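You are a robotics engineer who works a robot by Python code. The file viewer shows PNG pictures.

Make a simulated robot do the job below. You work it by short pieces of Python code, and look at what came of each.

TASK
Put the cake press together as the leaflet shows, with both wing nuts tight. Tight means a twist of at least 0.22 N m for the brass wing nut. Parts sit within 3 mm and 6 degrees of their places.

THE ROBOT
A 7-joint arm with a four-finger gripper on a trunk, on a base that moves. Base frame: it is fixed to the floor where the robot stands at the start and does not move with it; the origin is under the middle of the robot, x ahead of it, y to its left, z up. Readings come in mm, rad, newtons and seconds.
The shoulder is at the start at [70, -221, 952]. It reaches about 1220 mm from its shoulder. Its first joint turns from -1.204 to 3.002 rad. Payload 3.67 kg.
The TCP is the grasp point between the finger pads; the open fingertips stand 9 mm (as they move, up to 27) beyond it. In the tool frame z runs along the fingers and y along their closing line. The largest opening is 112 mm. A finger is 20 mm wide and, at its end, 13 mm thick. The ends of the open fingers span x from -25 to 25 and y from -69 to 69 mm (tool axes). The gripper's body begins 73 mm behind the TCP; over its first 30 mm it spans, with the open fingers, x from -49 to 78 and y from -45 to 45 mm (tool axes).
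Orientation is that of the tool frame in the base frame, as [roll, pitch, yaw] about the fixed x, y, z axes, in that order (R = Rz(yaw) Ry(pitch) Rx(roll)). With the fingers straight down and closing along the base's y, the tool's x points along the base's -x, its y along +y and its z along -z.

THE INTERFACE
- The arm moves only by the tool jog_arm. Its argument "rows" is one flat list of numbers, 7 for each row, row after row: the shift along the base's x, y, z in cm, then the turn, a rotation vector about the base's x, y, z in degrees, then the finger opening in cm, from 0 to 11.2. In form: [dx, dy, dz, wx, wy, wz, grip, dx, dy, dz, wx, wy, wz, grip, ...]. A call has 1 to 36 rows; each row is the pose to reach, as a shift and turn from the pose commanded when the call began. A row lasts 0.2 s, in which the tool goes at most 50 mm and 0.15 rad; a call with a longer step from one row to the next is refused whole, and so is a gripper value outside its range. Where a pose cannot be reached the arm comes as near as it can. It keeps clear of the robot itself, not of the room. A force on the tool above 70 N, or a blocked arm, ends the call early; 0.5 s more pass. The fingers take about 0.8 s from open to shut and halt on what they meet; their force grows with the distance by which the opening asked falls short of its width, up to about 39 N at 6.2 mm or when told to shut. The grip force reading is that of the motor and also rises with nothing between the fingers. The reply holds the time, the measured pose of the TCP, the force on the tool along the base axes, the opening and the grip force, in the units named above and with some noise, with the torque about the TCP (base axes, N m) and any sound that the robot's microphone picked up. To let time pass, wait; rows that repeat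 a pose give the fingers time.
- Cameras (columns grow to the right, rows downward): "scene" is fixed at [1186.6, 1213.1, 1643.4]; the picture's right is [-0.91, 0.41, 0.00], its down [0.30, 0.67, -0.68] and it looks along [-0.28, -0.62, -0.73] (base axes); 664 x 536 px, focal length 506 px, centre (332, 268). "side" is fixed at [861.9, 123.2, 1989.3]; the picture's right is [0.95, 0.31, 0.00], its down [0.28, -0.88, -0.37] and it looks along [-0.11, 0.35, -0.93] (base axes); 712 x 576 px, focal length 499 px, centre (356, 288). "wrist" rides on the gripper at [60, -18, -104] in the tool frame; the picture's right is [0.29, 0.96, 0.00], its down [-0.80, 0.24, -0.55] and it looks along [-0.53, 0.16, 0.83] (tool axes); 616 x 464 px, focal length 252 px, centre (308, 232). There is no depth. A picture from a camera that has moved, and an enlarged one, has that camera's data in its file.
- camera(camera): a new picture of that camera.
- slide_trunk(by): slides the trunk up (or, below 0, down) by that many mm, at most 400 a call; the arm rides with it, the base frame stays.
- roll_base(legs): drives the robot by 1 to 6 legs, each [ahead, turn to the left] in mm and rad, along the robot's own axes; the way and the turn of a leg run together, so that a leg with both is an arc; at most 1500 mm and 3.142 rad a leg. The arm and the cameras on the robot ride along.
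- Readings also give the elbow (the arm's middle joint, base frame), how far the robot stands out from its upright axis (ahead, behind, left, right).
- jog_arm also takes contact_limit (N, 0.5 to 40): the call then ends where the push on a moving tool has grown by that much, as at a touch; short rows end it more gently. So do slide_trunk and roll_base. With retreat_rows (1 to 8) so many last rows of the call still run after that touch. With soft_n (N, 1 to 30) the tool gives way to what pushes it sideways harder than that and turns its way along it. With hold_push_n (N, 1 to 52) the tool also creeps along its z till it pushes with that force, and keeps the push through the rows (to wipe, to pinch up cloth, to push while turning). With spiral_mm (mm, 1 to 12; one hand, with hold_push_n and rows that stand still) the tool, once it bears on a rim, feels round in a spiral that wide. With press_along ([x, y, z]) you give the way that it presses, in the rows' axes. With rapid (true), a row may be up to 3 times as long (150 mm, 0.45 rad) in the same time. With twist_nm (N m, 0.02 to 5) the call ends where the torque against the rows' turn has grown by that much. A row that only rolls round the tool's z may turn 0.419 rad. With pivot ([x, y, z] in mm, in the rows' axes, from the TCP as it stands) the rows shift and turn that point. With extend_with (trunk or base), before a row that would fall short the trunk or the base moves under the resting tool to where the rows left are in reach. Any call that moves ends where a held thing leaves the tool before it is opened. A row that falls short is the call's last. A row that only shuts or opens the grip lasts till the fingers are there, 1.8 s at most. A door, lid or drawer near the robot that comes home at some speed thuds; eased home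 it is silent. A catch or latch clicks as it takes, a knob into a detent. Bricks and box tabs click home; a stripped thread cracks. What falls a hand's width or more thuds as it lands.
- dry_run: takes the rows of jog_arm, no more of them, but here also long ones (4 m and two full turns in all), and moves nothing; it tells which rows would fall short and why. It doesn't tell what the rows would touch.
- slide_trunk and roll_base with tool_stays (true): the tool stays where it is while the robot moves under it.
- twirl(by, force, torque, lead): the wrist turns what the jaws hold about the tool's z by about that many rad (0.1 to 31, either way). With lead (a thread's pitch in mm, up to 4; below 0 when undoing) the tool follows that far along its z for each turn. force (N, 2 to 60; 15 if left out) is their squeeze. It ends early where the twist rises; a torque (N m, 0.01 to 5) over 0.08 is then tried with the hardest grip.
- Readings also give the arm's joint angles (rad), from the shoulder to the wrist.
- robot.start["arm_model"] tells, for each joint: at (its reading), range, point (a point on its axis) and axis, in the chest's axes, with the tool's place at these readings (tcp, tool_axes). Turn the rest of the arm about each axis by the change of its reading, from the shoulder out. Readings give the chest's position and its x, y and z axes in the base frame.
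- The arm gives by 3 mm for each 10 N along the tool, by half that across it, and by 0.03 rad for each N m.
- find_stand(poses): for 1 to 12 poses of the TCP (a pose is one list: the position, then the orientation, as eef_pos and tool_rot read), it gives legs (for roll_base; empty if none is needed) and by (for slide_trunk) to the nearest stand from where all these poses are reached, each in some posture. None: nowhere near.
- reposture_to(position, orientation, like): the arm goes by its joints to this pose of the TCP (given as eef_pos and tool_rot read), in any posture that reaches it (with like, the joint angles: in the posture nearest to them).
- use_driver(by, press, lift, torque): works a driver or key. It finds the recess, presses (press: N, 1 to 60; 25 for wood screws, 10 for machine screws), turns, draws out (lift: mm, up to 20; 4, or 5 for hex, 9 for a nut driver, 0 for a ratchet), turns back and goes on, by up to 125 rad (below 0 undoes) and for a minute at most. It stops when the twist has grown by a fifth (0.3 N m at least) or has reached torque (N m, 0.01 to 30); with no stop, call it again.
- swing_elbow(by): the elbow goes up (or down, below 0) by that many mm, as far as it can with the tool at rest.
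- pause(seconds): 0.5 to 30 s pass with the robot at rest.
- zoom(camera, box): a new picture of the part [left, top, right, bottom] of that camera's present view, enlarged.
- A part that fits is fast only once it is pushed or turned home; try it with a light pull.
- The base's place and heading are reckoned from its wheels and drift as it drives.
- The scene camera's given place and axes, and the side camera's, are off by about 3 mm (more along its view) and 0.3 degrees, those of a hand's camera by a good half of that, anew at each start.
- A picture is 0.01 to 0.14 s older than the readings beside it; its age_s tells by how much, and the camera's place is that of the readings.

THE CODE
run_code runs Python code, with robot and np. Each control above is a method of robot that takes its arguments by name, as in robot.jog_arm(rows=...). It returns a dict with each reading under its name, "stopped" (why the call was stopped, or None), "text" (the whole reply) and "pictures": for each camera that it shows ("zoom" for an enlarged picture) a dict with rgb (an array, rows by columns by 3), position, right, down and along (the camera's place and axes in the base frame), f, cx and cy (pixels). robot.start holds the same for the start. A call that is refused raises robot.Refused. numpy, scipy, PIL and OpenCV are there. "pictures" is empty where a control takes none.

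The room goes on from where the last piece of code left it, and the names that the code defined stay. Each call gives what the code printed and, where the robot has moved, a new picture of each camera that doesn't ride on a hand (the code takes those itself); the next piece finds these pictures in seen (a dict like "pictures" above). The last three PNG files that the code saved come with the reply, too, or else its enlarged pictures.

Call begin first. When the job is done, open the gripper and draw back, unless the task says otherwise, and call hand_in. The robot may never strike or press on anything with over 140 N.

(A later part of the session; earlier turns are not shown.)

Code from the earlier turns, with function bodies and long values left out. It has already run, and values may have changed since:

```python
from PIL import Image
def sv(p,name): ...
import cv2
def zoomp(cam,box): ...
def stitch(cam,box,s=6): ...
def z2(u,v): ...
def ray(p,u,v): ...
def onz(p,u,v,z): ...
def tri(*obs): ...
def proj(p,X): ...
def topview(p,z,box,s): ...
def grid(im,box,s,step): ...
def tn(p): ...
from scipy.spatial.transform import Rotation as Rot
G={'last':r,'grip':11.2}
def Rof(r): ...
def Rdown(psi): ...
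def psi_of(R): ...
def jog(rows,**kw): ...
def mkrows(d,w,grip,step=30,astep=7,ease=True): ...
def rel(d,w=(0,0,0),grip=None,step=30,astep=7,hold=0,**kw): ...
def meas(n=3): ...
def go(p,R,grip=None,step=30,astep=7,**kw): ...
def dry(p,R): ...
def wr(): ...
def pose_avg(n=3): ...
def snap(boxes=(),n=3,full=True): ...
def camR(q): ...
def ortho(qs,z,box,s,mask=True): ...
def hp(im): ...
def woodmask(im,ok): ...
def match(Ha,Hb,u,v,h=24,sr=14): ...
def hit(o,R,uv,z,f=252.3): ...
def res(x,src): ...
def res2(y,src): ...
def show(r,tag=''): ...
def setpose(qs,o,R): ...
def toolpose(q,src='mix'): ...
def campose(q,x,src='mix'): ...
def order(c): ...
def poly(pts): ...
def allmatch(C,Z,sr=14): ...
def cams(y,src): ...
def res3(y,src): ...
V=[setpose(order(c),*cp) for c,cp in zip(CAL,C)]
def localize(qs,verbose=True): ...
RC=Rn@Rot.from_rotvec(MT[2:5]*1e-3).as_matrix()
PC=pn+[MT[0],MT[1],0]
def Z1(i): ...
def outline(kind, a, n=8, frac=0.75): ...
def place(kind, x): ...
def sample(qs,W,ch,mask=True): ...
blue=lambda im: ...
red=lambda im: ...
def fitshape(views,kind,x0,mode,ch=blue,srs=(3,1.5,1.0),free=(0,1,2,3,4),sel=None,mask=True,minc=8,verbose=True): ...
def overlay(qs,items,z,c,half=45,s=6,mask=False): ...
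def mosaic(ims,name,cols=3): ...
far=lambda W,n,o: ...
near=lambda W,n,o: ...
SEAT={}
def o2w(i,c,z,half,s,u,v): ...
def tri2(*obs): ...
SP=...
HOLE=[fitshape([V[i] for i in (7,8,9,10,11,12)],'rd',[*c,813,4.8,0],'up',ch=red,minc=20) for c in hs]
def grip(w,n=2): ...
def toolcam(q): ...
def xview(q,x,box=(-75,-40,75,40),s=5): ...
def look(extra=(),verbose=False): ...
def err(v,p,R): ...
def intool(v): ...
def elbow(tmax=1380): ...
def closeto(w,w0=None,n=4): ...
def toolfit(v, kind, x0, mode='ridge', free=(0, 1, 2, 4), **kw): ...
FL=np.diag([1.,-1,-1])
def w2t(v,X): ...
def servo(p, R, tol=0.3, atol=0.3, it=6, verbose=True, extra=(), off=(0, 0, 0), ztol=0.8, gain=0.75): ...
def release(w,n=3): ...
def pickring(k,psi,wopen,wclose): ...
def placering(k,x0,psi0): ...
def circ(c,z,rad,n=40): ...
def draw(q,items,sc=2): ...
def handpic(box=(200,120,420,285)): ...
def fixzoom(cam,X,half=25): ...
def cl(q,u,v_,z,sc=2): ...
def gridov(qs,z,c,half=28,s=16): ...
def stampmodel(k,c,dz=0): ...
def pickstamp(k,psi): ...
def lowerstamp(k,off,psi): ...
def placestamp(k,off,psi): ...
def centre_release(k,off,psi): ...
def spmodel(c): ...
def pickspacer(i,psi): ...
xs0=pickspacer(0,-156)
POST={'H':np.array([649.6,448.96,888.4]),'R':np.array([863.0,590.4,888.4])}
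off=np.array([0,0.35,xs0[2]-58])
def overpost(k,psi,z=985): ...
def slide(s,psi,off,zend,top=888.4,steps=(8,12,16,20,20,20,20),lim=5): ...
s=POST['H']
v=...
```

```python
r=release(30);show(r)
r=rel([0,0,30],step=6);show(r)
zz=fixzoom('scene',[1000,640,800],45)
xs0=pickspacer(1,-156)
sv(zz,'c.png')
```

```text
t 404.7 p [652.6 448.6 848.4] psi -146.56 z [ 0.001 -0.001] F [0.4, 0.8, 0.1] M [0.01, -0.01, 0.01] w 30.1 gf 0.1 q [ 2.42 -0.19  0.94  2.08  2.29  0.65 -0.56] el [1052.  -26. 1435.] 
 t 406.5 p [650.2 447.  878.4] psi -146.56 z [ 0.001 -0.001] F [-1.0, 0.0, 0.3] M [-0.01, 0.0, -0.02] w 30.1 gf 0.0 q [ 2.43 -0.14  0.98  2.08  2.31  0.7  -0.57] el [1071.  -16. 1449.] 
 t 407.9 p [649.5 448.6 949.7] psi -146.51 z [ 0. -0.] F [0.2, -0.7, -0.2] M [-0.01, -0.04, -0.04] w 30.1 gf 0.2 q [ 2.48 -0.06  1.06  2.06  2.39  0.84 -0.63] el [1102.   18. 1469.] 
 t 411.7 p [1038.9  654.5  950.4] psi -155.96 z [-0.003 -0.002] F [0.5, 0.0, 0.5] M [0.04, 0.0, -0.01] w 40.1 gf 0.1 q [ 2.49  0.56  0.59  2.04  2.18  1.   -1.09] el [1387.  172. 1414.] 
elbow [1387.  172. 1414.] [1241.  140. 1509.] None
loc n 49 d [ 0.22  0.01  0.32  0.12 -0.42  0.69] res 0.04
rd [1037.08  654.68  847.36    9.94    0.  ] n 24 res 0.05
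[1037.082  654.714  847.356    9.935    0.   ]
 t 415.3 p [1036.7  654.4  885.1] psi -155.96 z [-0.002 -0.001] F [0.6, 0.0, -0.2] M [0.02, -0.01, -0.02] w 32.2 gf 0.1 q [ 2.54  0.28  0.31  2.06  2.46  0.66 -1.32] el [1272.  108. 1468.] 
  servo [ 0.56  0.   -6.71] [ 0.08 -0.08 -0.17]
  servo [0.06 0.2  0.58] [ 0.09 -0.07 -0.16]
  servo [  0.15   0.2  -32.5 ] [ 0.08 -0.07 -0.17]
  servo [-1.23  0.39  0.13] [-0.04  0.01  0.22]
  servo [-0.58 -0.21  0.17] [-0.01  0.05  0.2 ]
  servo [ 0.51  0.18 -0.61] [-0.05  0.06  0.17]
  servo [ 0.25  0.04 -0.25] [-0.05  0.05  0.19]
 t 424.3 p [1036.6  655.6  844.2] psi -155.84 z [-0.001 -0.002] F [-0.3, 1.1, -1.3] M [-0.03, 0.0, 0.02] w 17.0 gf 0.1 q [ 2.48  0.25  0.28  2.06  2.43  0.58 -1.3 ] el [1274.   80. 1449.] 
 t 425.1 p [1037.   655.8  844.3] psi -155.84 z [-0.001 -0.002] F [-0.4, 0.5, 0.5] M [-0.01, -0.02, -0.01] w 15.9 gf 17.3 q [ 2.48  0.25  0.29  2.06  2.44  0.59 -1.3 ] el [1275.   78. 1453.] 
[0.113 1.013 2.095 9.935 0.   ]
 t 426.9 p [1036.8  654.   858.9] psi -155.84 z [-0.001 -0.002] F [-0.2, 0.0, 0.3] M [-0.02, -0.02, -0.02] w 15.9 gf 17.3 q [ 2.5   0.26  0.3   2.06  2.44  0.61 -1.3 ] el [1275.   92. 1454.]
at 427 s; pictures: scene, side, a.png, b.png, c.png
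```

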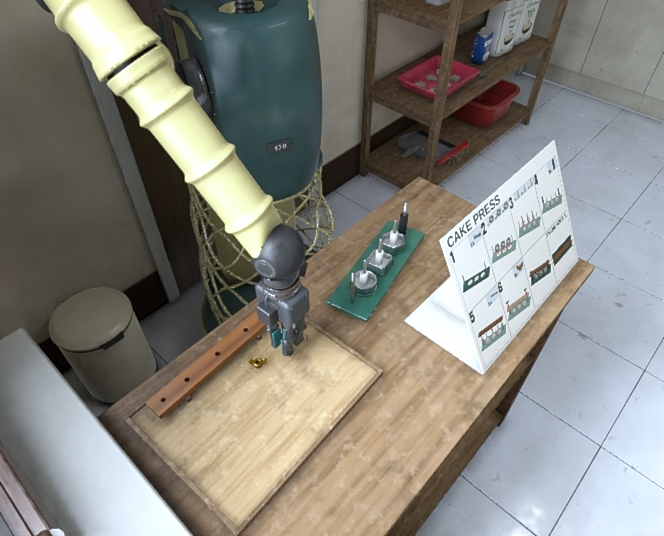

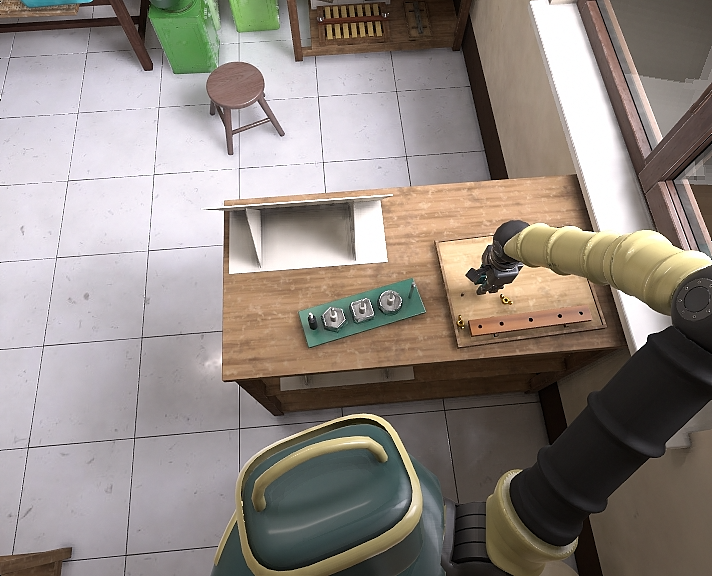

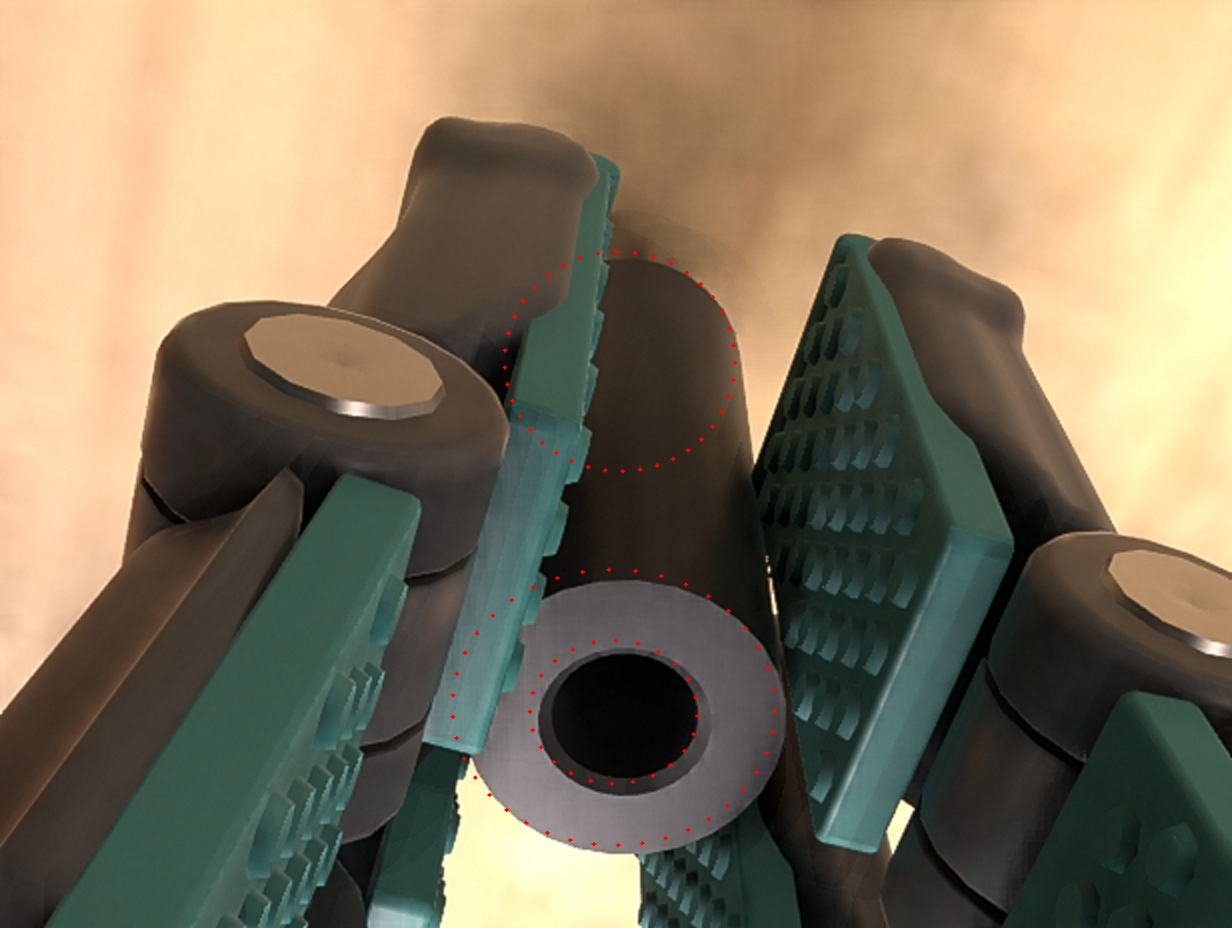

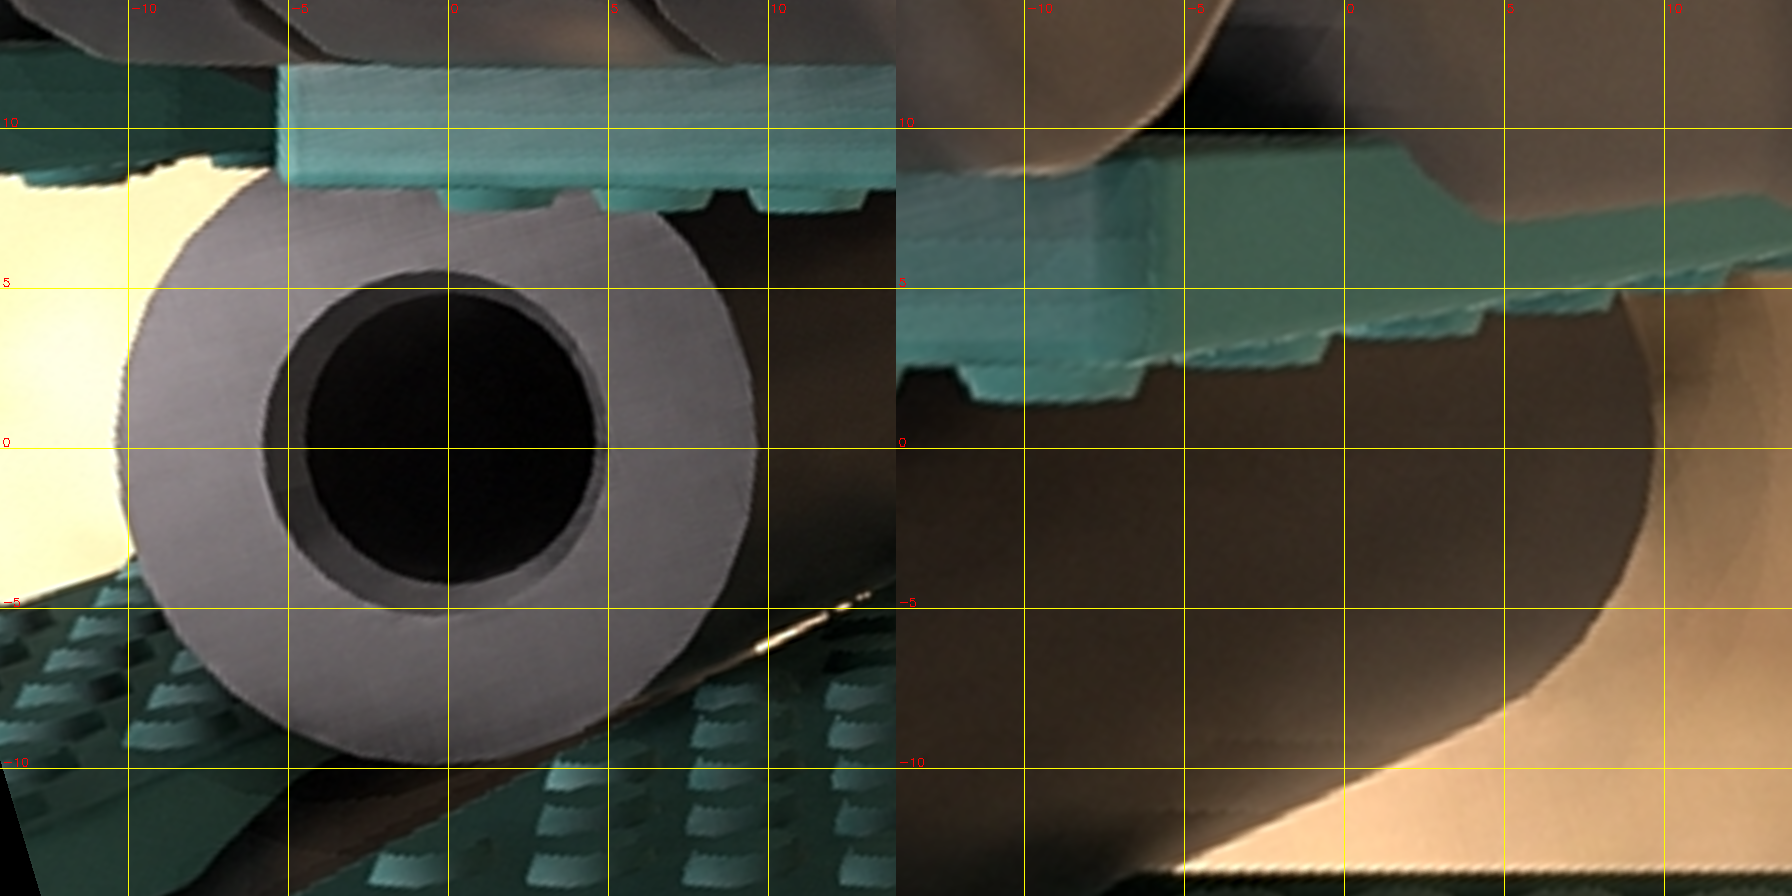

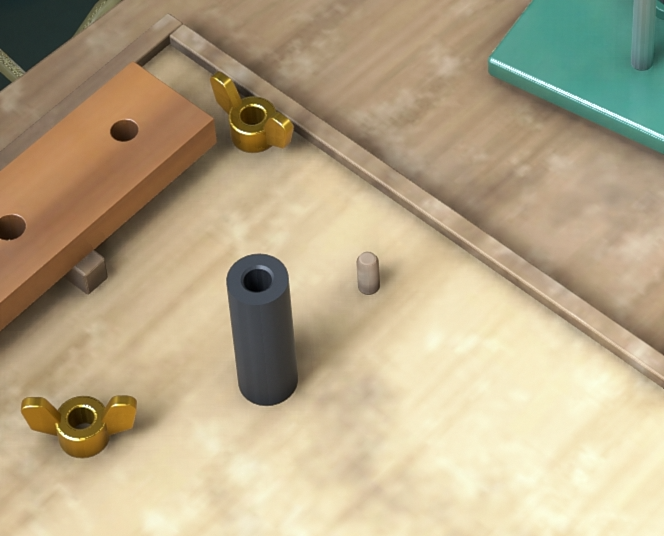

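```python
off=np.array([-0.2,0.3,xs0[2]-58+.3])
r=rel([0,0,12],step=4);show(r)
v=overpost('R',-146.5)
s=POST['R']
v=servo([s[0],s[1],891],-146.5,off=off,it=10,tol=0.45)
if np.hypot(*G['err'][0][:2])<0.7 and not G['last']['stopped']:
    v,b=slide(s,-146.5,off,792)
sv(v[-1],'b.png')
```

```text
t 428.2 p [1037.3  655.   873.1] psi -155.84 z [-0.001 -0.002] F [0.1, -0.4, 0.0] M [0.0, 0.01, 0.01] w 15.9 gf 17.7 q [ 2.52  0.26  0.3   2.06  2.46  0.63 -1.32] el [1272.   98. 1464.] 
 t 429.9 p [1035.5  653.2  985.9] psi -155.84 z [-0.001 -0.002] F [-0.5, -0.6, -0.6] M [0.01, -0.02, -0.02] w 15.9 gf 17.1 q [ 2.64  0.4   0.43  2.03  2.43  0.9  -1.28] el [1310.  177. 1480.] 
 t 432.3 p [863.4 592.4 982.9] psi -146.68 z [-0.003 -0.   ] F [1.1, -0.5, 0.0] M [-0.02, 0.02, 0.03] w 15.9 gf 17.3 q [ 2.58  0.23  0.7   2.07  2.45  0.87 -1.12] el [1236.  115. 1490.] 
loc n 100 d [ 0.45  0.11  0.21  0.94 -0.34 -0.01] res 0.04
  servo [ -0.38  -1.95 -36.76] [-0.12 -0.18  0.11]
  servo [-0.98 -0.8  -0.13] [-0.08 -0.2   0.11]
  servo [ 0.15 -0.46 -0.03] [-0.1  -0.19  0.11]
  servo [-0.37 -0.41  0.27] [0.11 0.23 0.08]
  servo [-0.06  0.17  0.52] [0.21 0.24 0.11]
  bottom [863.09 590.25 890.44] e [-0.09  0.15] w [0.18 0.23 0.09]
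 t 441.2 p [862.7 590.2 938.1] psi -146.62 z [ 0.004 -0.003] F [-0.2, -0.6, 0.4] M [-0.02, 0.0, 0.01] w 15.9 gf 17.1 q [ 2.53  0.19  0.66  2.09  2.4   0.79 -1.09] el [1227.   83. 1477.] 
  bottom [863.25 589.59 882.93] e [-0.24  0.8 ] w [0.1  0.22 0.11]
 t 443.4 p [862.1 589.5 925.4] psi -146.62 z [ 0.004 -0.003] F [-0.5, 0.5, 0.1] M [0.01, 0.03, 0.03] w 15.9 gf 16.4 q [ 2.52  0.18  0.65  2.1   2.39  0.77 -1.07] el [1223.   76. 1480.] 
  bottom [862.89 590.22 870.38] e [0.15 0.15] w [0.19 0.21 0.1 ]
 t 445.9 p [864.1 590.3 911.6] psi -146.62 z [ 0.004 -0.005] F [0.2, -0.4, 0.0] M [0.02, 0.0, 0.01] w 15.9 gf 16.9 q [ 2.51  0.17  0.64  2.1   2.38  0.74 -1.07] el [1218.   68. 1472.] 
  bottom [863.22 590.26 855.71] e [-0.15  0.09] w [0.18 0.27 0.09]
 t 448.6 p [863.4 590.8 889.8] psi -146.62 z [ 0.004 -0.005] F [0.0, 0.8, -0.9] M [0.01, -0.01, -0.01] w 15.9 gf 16.9 q [ 2.48  0.15  0.62  2.1   2.35  0.7  -1.05] el [1216.   56. 1465.] 
  bottom [863.32 589.94 834.5 ] e [-0.23  0.37] w [0.2  0.19 0.08]
 t 451.4 p [862.9 590.6 870.3] psi -146.62 z [ 0.003 -0.003] F [4.3, 1.2, -0.9] M [0.0, -0.04, 0.04] w 15.9 gf 17.1 q [ 2.46  0.12  0.6   2.11  2.34  0.66 -1.04] el [1208.   39. 1458.] 
  bottom [862.58 590.26 815.28] e [0.52 0.1 ] w [0.08 0.2  0.1 ]
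 t 454.0 p [862.4 590.6 850. ] psi -146.62 z [ 0.004 -0.005] F [0.8, 0.3, 0.8] M [0.01, -0.04, -0.01] w 15.9 gf 17.1 q [ 2.43  0.1   0.59  2.11  2.32  0.62 -1.02] el [1200.   28. 1450.] 
  bottom [862.8  589.96 794.8 ] e [0.33 0.35] w [0.17 0.24 0.14]
 t 456.3 p [862.9 591.1 847.4] psi -146.62 z [ 0.004 -0.005] F [0.7, -0.9, 2.8] M [-0.02, 0.01, 0.03] w 15.9 gf 16.4 q [ 2.43  0.1   0.58  2.11  2.31  0.62 -1.02] el [1202.   23. 1447.] 
  end [863.26 590.15 792.24]
at 457 s; pictures: scene, side, a.png, b.png
```

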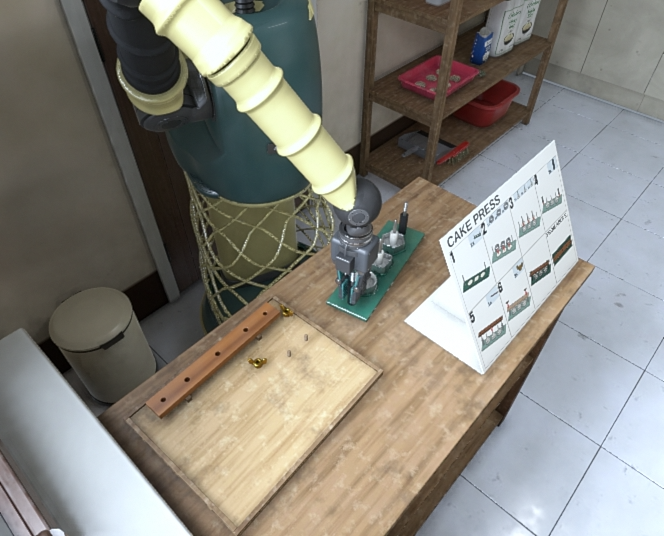

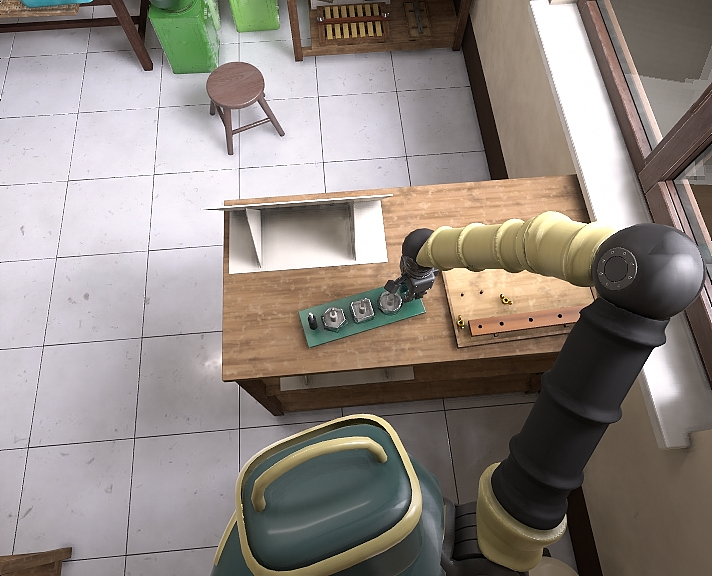

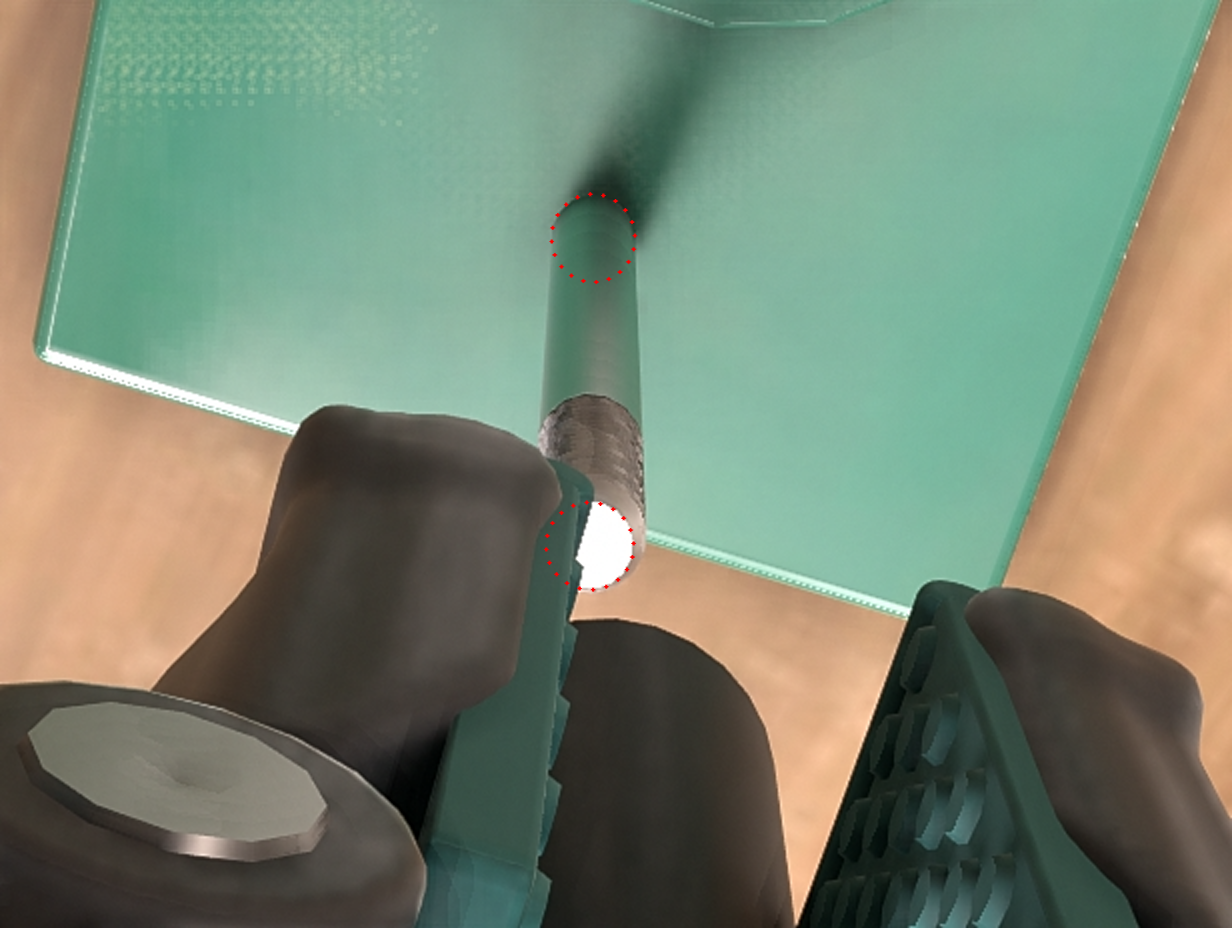

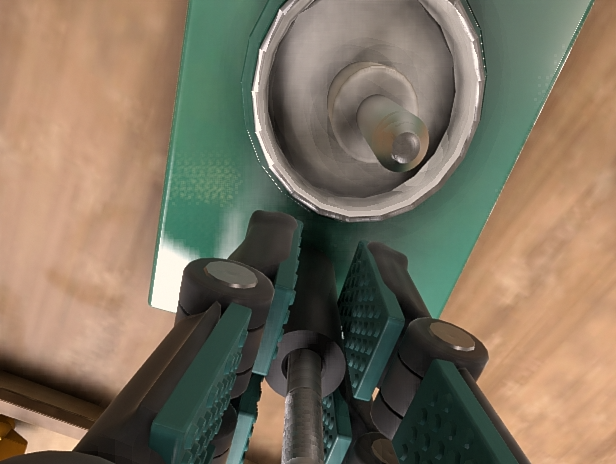

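```python
r=release(30);show(r)
r=rel([0,0,30],step=6);show(r)
r=rel([0,0,90]);show(r)
PINS={'H':POST['H'],'hex':np.r_[SEAT['hex'][:2],875.3],'sq':np.r_[SEAT['sq'][:2],875.3],'rd':np.r_[SEAT['rd'][:2],875.3],'R':POST['R']}
def lookat(Xs,half=52):
    # look with extra zooms centred on world points
    v=look(verbose=True);ex=[]
    for X in Xs:
        u,w=proj(v[0],X)[0]
        if 0<u<616 and 0<w<464:
            u=np.clip(u,half,616-half);w=np.clip(w,half*.753,464-half*.753)
            q=zoomp('wrist',[u-half,w-half*.753,u+half,w+half*.753]);q=setpose([q],v[0]['position'],camR(v[0]))[0];q['p']=v[0]['p'];q['R']=v[0]['R'];ex.append(q)
    return v+ex
r=go([775,545,1010],-100,grip=112);show(r);va=lookat(PINS.values())
r=go([800,545,1010],-165,grip=112);show(r);vb=lookat(PINS.values())
mosaic([overlay(v_,[circ(X,X[2],3 if k in 'HR' else 2,16),circ(X,X[2]-38.5,10 if k in 'HR' else 8.8,30)],X[2],X,half=20,s=9) for v_ in (va,vb) for k,X in PINS.items()],'a.png',5)
sv(fixzoom('scene',[756,520,830],70),'b.png')
```

```text
t 458.0 p [863.7 591.1 846. ] psi -146.56 z [0.003 0.004] F [0.0, 0.0, 0.3] M [0.01, -0.01, 0.02] w 30.0 gf 0.1 q [ 2.43  0.1   0.58  2.11  2.31  0.61 -1.01] el [1200.   25. 1446.] 
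 t 459.9 p [863.2 591.1 875.5] psi -146.56 z [0.003 0.004] F [0.2, -0.2, -0.1] M [-0.02, -0.01, 0.03] w 30.0 gf 0.0 q [ 2.46  0.13  0.61  2.11  2.33  0.67 -1.03] el [1208.   44. 1457.] 
 t 461.2 p [864.2 590.2 966.2] psi -146.56 z [0.002 0.006] F [0.7, -0.3, -0.2] M [-0.01, -0.01, -0.01] w 30.0 gf 0.0 q [ 2.56  0.22  0.69  2.08  2.42  0.84 -1.1 ] el [1232.  101. 1486.] 
 t 463.5 p [ 773.2  545.7 1009.7] psi -99.64 z [ 0.006 -0.004] F [0.0, 0.8, 1.3] M [-0.01, 0.01, 0.02] w 111.4 gf 0.0 q [ 2.48  0.22  0.97  2.05  2.34  1.01 -1.67] el [1237.   72. 1466.] 
loc n 252 d [ 0.06  0.42 -0.36  2.16  0.41  0.16] res 0.03
 t 466.6 p [ 801.2  544.1 1010.4] psi -165.13 z [0.007 0.006] F [0.3, 1.0, 0.6] M [0.02, -0.01, 0.04] w 111.4 gf 0.0 q [ 2.58  0.2   0.85  2.09  2.44  0.92 -0.64] el [1212.  106. 1499.] 
loc n 203 d [-0.03  0.66 -0.03  0.65  0.18  0.2 ] res 0.03
at 467 s; pictures: scene, side, a.png, b.png
```

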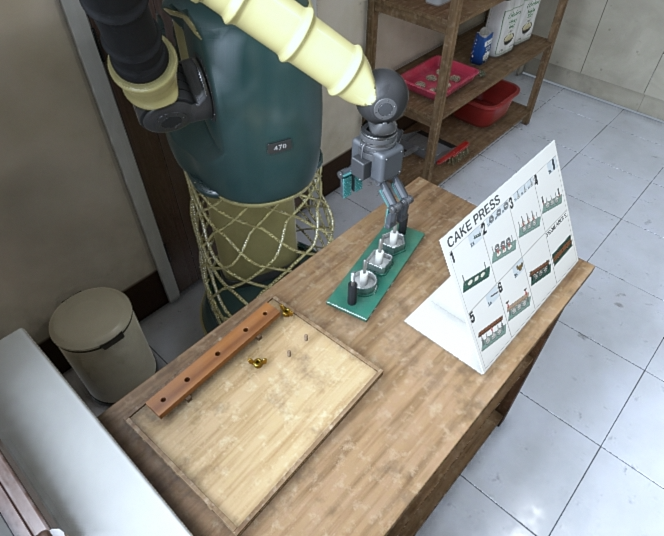

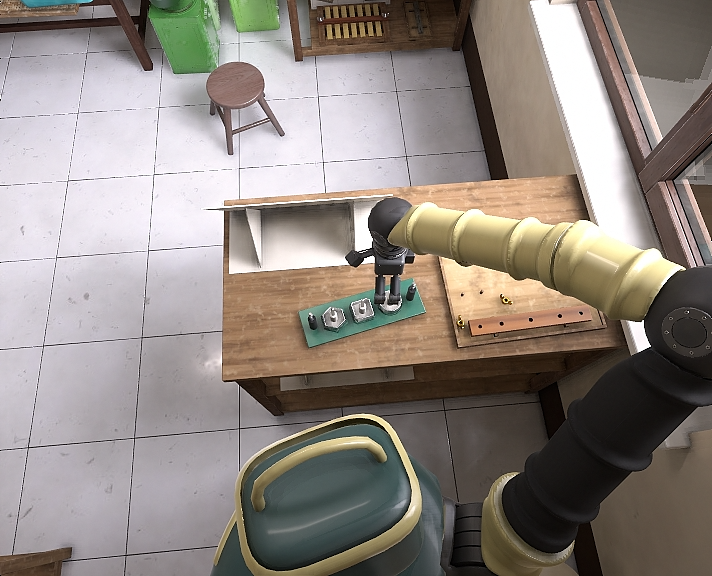

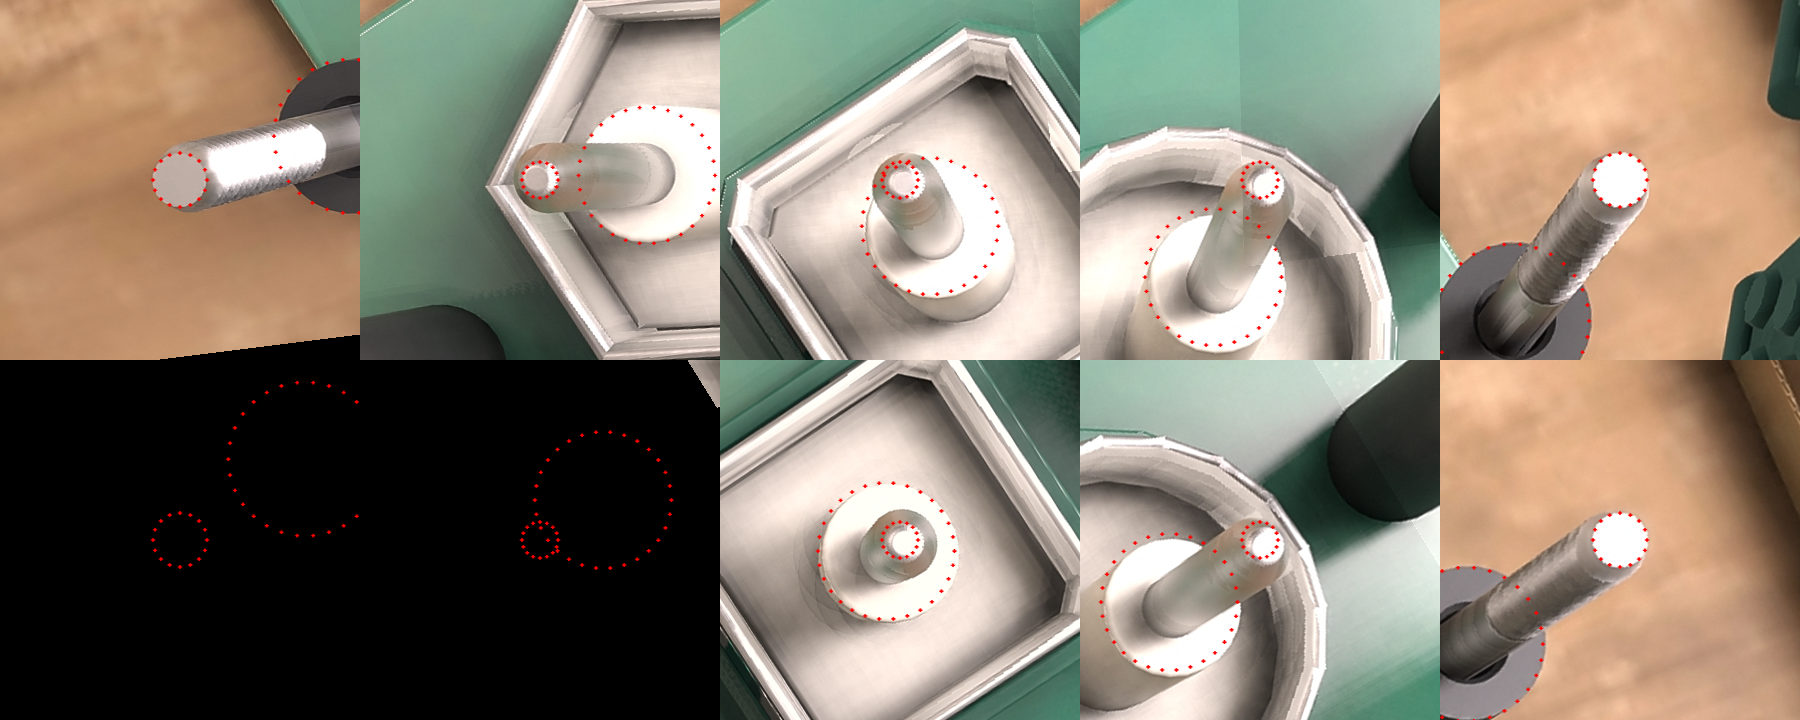

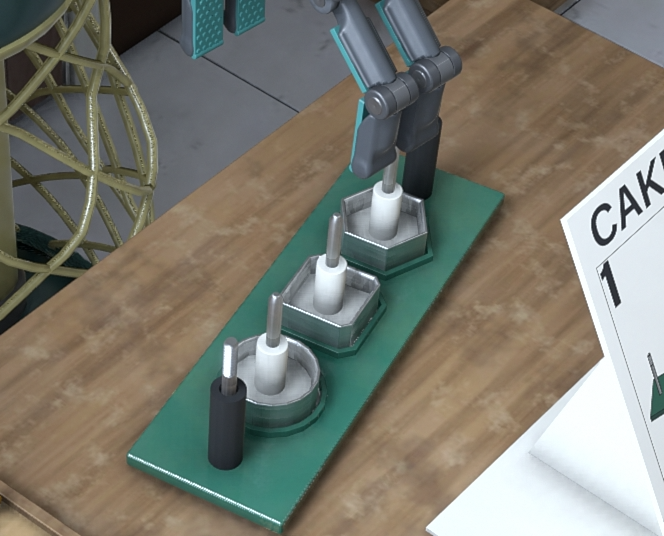

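```python
HC=np.mean([h[:3] for h in HOLE],0);d=HOLE[4][:2]-HOLE[0][:2];th=np.degrees(np.arctan2(d[1],d[0]));print(HC,th)
r=go([1080,600,960],th-180,grip=60);show(r);elbow(1330)
r=go([HC[0],HC[1],960],th-180);show(r);elbow()
v=lookat([h[:3] for h in HOLE])
for h in HOLE[1:4]: fitshape([v],'rd',h,'up',ch=red,minc=20,free=(0,1),mask=False)
r=go([HC[0],HC[1],865],th-180,grip=46);show(r)
v=servo([HC[0],HC[1],862],th-180,tol=.7,atol=.25,it=4,off=(0,.4,0))
box=(HC[0]-110,HC[1]-70,HC[0]+110,HC[1]+70)
mosaic([v[0]['rgb'],fixzoom('scene',[*HC[:2],810],45)['rgb']],'a.png',2)
```

```text
[1164.787  606.717  815.102] 23.752084274903712
 t 469.7 p [1079.   601.9  959.2] psi -156.47 z [-0.003 -0.003] F [-1.3, 0.1, -0.9] M [-0.01, -0.01, 0.01] w 59.8 gf 0.0 q [ 2.6   0.66  0.52  2.17  2.15  1.01 -1.07] el [1406.  238. 1420.] 
elbow [1406.  238. 1420.] [1271.  208. 1514.] None
 t 472.5 p [1167.7  607.5  959.8] psi -155.96 z [-0.005 -0.004] F [-0.1, 0.6, 0.1] M [0.0, -0.05, -0.03] w 59.8 gf 0.0 q [ 2.76  0.55  0.18  2.14  2.34  0.86 -1.42] el [1356.  268. 1475.] 
loc n 63 d [ 0.69  0.02  0.99  0.08 -1.16 -0.2 ] res 0.06
rd [1096.88  576.91  814.96    5.26    0.  ] n 48 res 0.09
rd [1164.69  606.82  815.3     5.25    0.  ] n 48 res 0.12
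rd [1232.53  636.78  815.16    5.24    0.  ] n 48 res 0.17
 t 474.5 p [1164.   608.1  864.3] psi -156.07 z [-0.001  0.003] F [0.4, 0.6, 0.6] M [0.02, 0.0, 0.01] w 45.9 gf 0.0 q [ 2.61  0.49  0.14  2.17  2.24  0.65 -1.34] el [1357.  197. 1453.] 
  servo [ 0.69 -0.51 -2.44] [-0.2   0.03 -0.13]
  servo [-0.77  0.42 -0.64] [-0.25 -0.04 -0.18]
  servo [ 0.94 -0.05  0.52] [-0.12  0.03  0.35]
  servo [-0.43  0.34 -0.64] [-0.22  0.02  0.33]
  servo [ 0.01 -0.04  0.32] [ 0.41  0.19 -0.17]
at 478 s; pictures: scene, side, a.png
```

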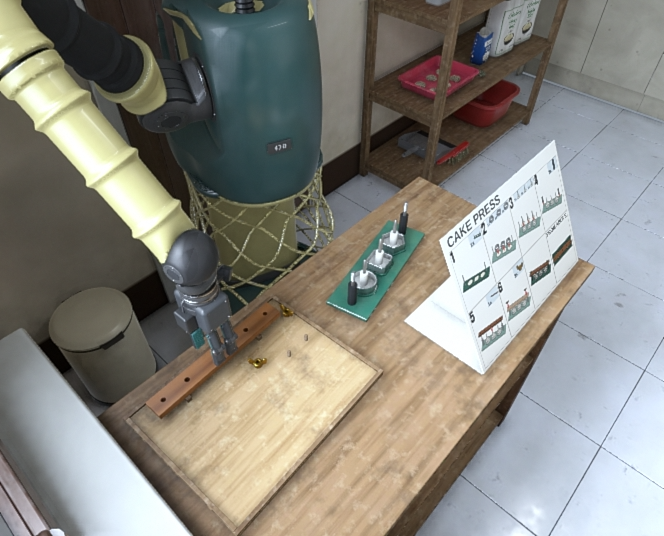

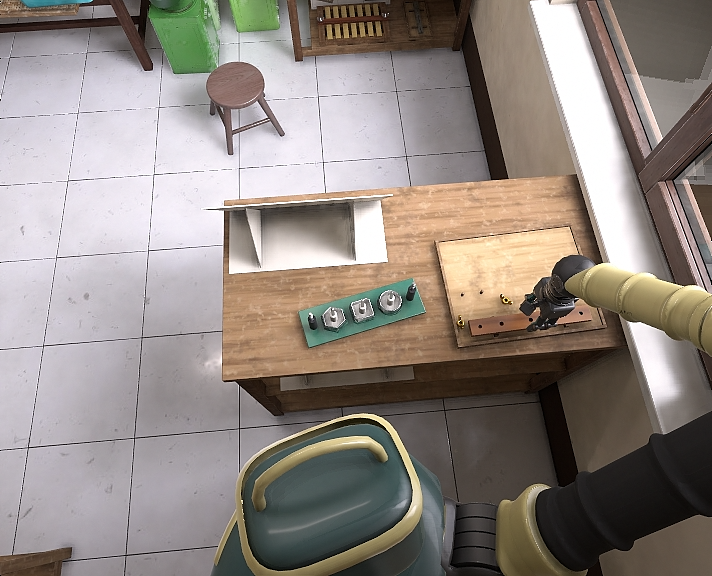

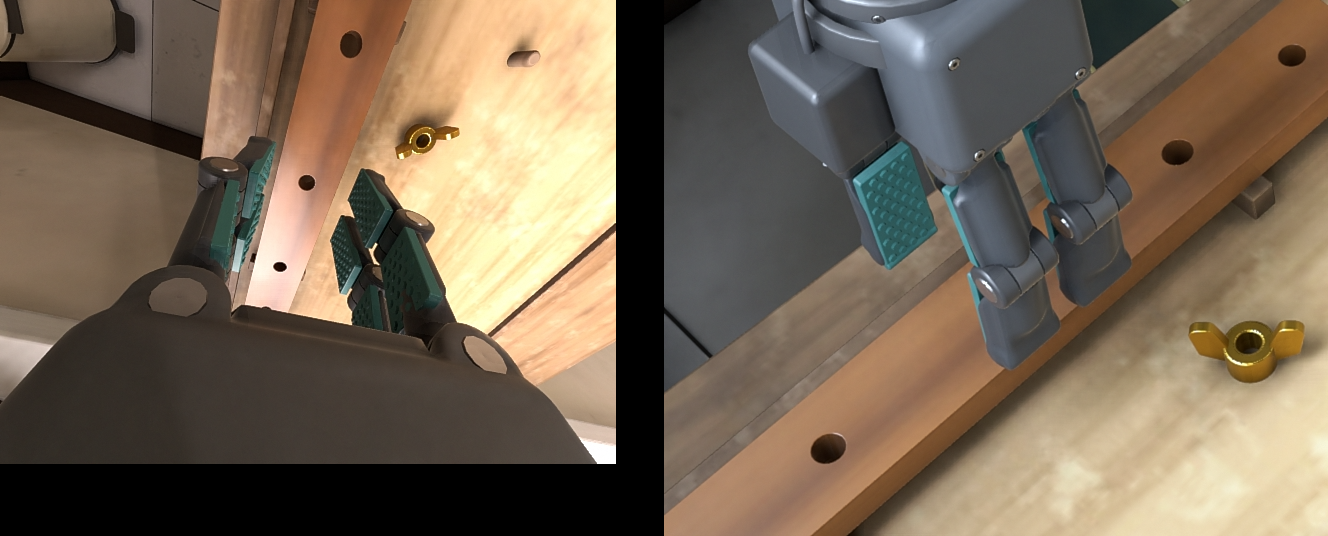

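```python
def plane_view(qs,O,ex,ey,rx,ry,s=10,step=5):
    xs=np.arange(rx[0],rx[1],1/s)+.5/s;ys=np.arange(ry[1],ry[0],-1/s)-.5/s;X,Y_=np.meshgrid(xs,ys)
    W=np.array(O)+X.reshape(-1,1)*np.array(ex)+Y_.reshape(-1,1)*np.array(ey);out=np.zeros(X.shape+(3,),np.uint8)
    for q in qs:
        uv=proj(q,W).astype(np.float32);u=uv[:,0].reshape(X.shape);w=uv[:,1].reshape(X.shape);h_,w_=q['rgb'].shape[:2]
        m=(u>1)&(u<w_-1)&(w>1)&(w<h_-1);out[m]=cv2.remap(q['rgb'],u-.5,w-.5,cv2.INTER_CUBIC)[m]
    return grid(out,(rx[0],ry[0],rx[1],ry[1]),s,step)
ub=np.array([np.cos(np.radians(th)),np.sin(np.radians(th)),0]);nb=np.array([-ub[1],ub[0],0]);Zu=np.array([0,0,1.])
ims=[plane_view(v,HC,ub,nb,(-100,-30),(-45,25)),plane_view(V[11],HC+nb*19.5,ub,Zu,(30,100),(-35,10))]
mosaic(ims,'a.png',2)
print('rim',tri((Z1(7),606,320),(V[12][-1],0,0))) if 0 else None
mosaic([overlay(V[7],[],797,(985,590),half=30,s=9),overlay(V[6],[],797,(985,590),half=30,s=9),overlay(V[12],[],797,(985,590),half=30,s=9)],'b.png')
print([V[i][0]['position'] for i in (7,6,12)])
```

```text
[array([ 962.374,  600.886, 1063.466]), array([ 829.464,  509.776, 1096.279]), array([ 967.404,  734.235, 1065.544])]
at 478 s; pictures: a.png, b.png
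```

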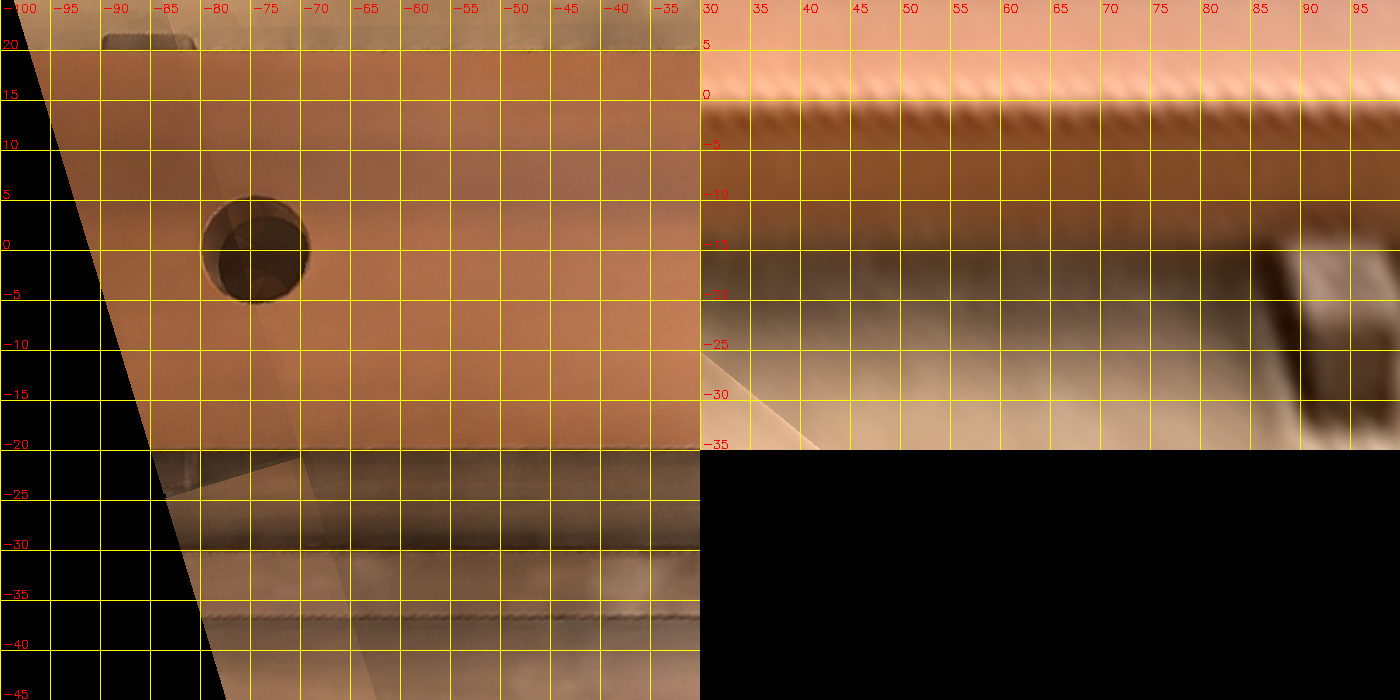

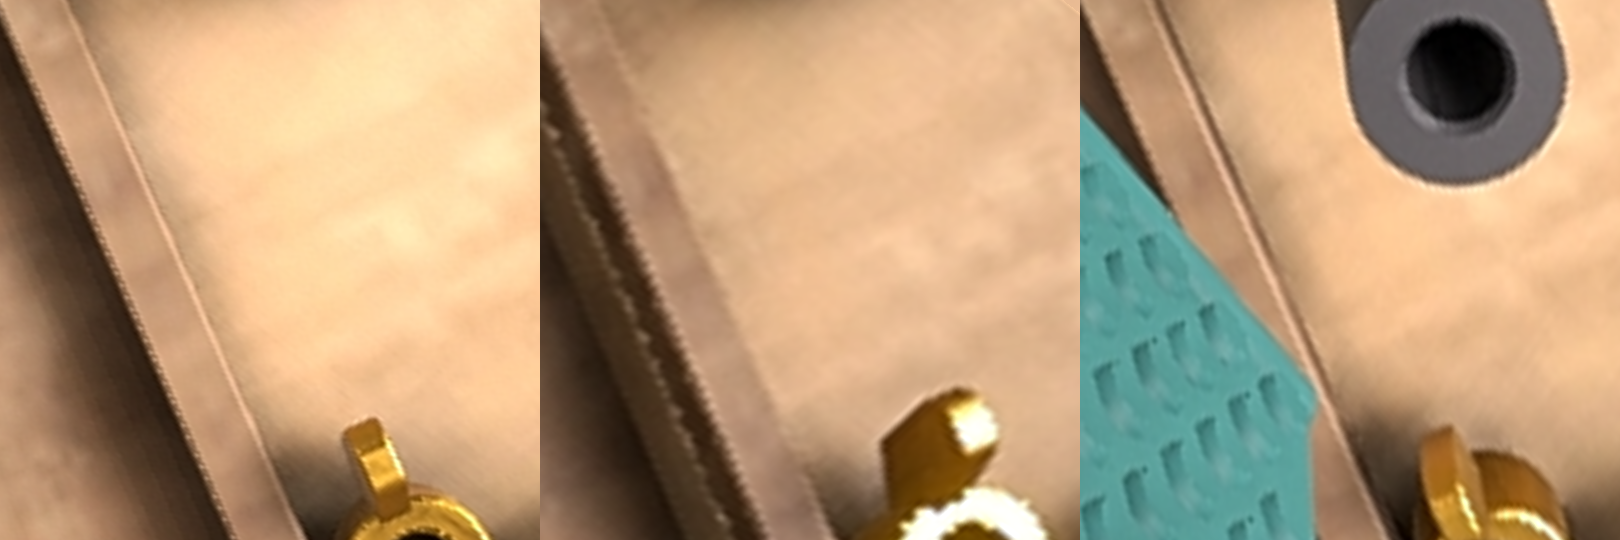

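```python
grip(52)
v=servo([HC[0],HC[1],829],th-180,tol=.5,atol=.25,it=7,off=(0,.4,0))
show(G['last'])
r=closeto(37);show(r)
r=closeto(33,n=1);show(r)
v=lookat([h[:3] for h in HOLE[1:4]])
hb=[w2t(v,fitshape([v],'rd',h,'up',ch=red,minc=10,free=(0,1),mask=False)[:3]) for h in HOLE[1:4]];print(np.array(hb))
r=rel([0,0,15],step=3);show(r)
def barfit(hb):
    qs=[]
    for h in hb:
        u,w=proj(setpose([v[0]],FL@PC,FL@RC)[0],h)[0];half=52
        u=np.clip(u,half,616-half);w=np.clip(w,half*.753,464-half*.753)
        qs.append(handpic((u-half,w-half*.753,u+half,w+half*.753)))
    out=[];ims=[]
    for h,q in zip(hb,qs):
        try: x=fitshape([[q]],'rd',[*h,5.25,0],'up',ch=red,minc=6,free=(0,1,3),mask=False)
        except Exception as e: x=np.r_[h,5.25,0]
        out.append(x);ims.append(overlay([q],[place('rd',x)[0]],x[2],h,half=12,s=20))
    return np.array(out),ims
xb,ims=barfit(hb);mosaic(ims,'a.png')
```

```text
servo [ -0.45  -0.2  -32.42] [ 0.42  0.18 -0.16]
  servo [0.89 0.75 0.07] [ 0.12  0.04 -0.11]
  servo [ 0.01 -0.38  0.54] [ 0.11 -0.01 -0.1 ]
 t 483.2 p [1165.2  607.3  829. ] psi -156.19 z [-0.    -0.002] F [0.4, -0.5, 0.3] M [0.0, 0.0, -0.01] w 51.6 gf 0.0 q [ 2.54  0.48  0.13  2.16  2.2   0.59 -1.31] el [1360.  168. 1438.] 
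 t 485.0 p [1165.3  607.4  829.4] psi -156.19 z [-0.    -0.002] F [-0.6, -0.3, 1.7] M [-0.11, 0.12, -0.03] w 40.0 gf 15.4 q [ 2.54  0.48  0.13  2.16  2.2   0.59 -1.31] el [1360.  169. 1438.] 
 t 486.0 p [1166.1  607.7  828.8] psi -156.19 z [-0.003 -0.003] F [0.3, -2.4, 3.8] M [0.11, -0.22, -0.02] w 40.0 gf 37.6 q [ 2.54  0.48  0.13  2.16  2.2   0.59 -1.31] el [1360.  169. 1438.] 
loc: few 3
rd [1097.53  578.13  814.96    5.26    0.  ] n 48 res 0.08
rd [1165.18  607.86  815.3     5.25    0.  ] n 48 res 0.17
rd [1232.76  637.82  815.16    5.24    0.  ] n 48 res 0.17
[[ 74.136   0.174 -14.259]
 [  0.247   0.381 -13.635]
 [-73.676   0.336 -13.491]]
 t 488.1 p [1166.1  607.8  844.6] psi -156.19 z [-0.003 -0.003] F [-0.2, 0.1, -1.1] M [-0.01, 0.07, 0.0] w 40.0 gf 38.2 q [ 2.57  0.48  0.13  2.16  2.23  0.61 -1.33] el [1359.  182. 1447.] 
rd [ 74.07   0.1  -14.26   5.39   0.  ] n 47 res 0.08
rd [  0.25   0.39 -13.63   5.43   0.  ] n 48 res 0.02
rd [-73.72   0.34 -13.49   5.44   0.  ] n 48 res 0.03
at 488 s; pictures: scene, side, a.png
```

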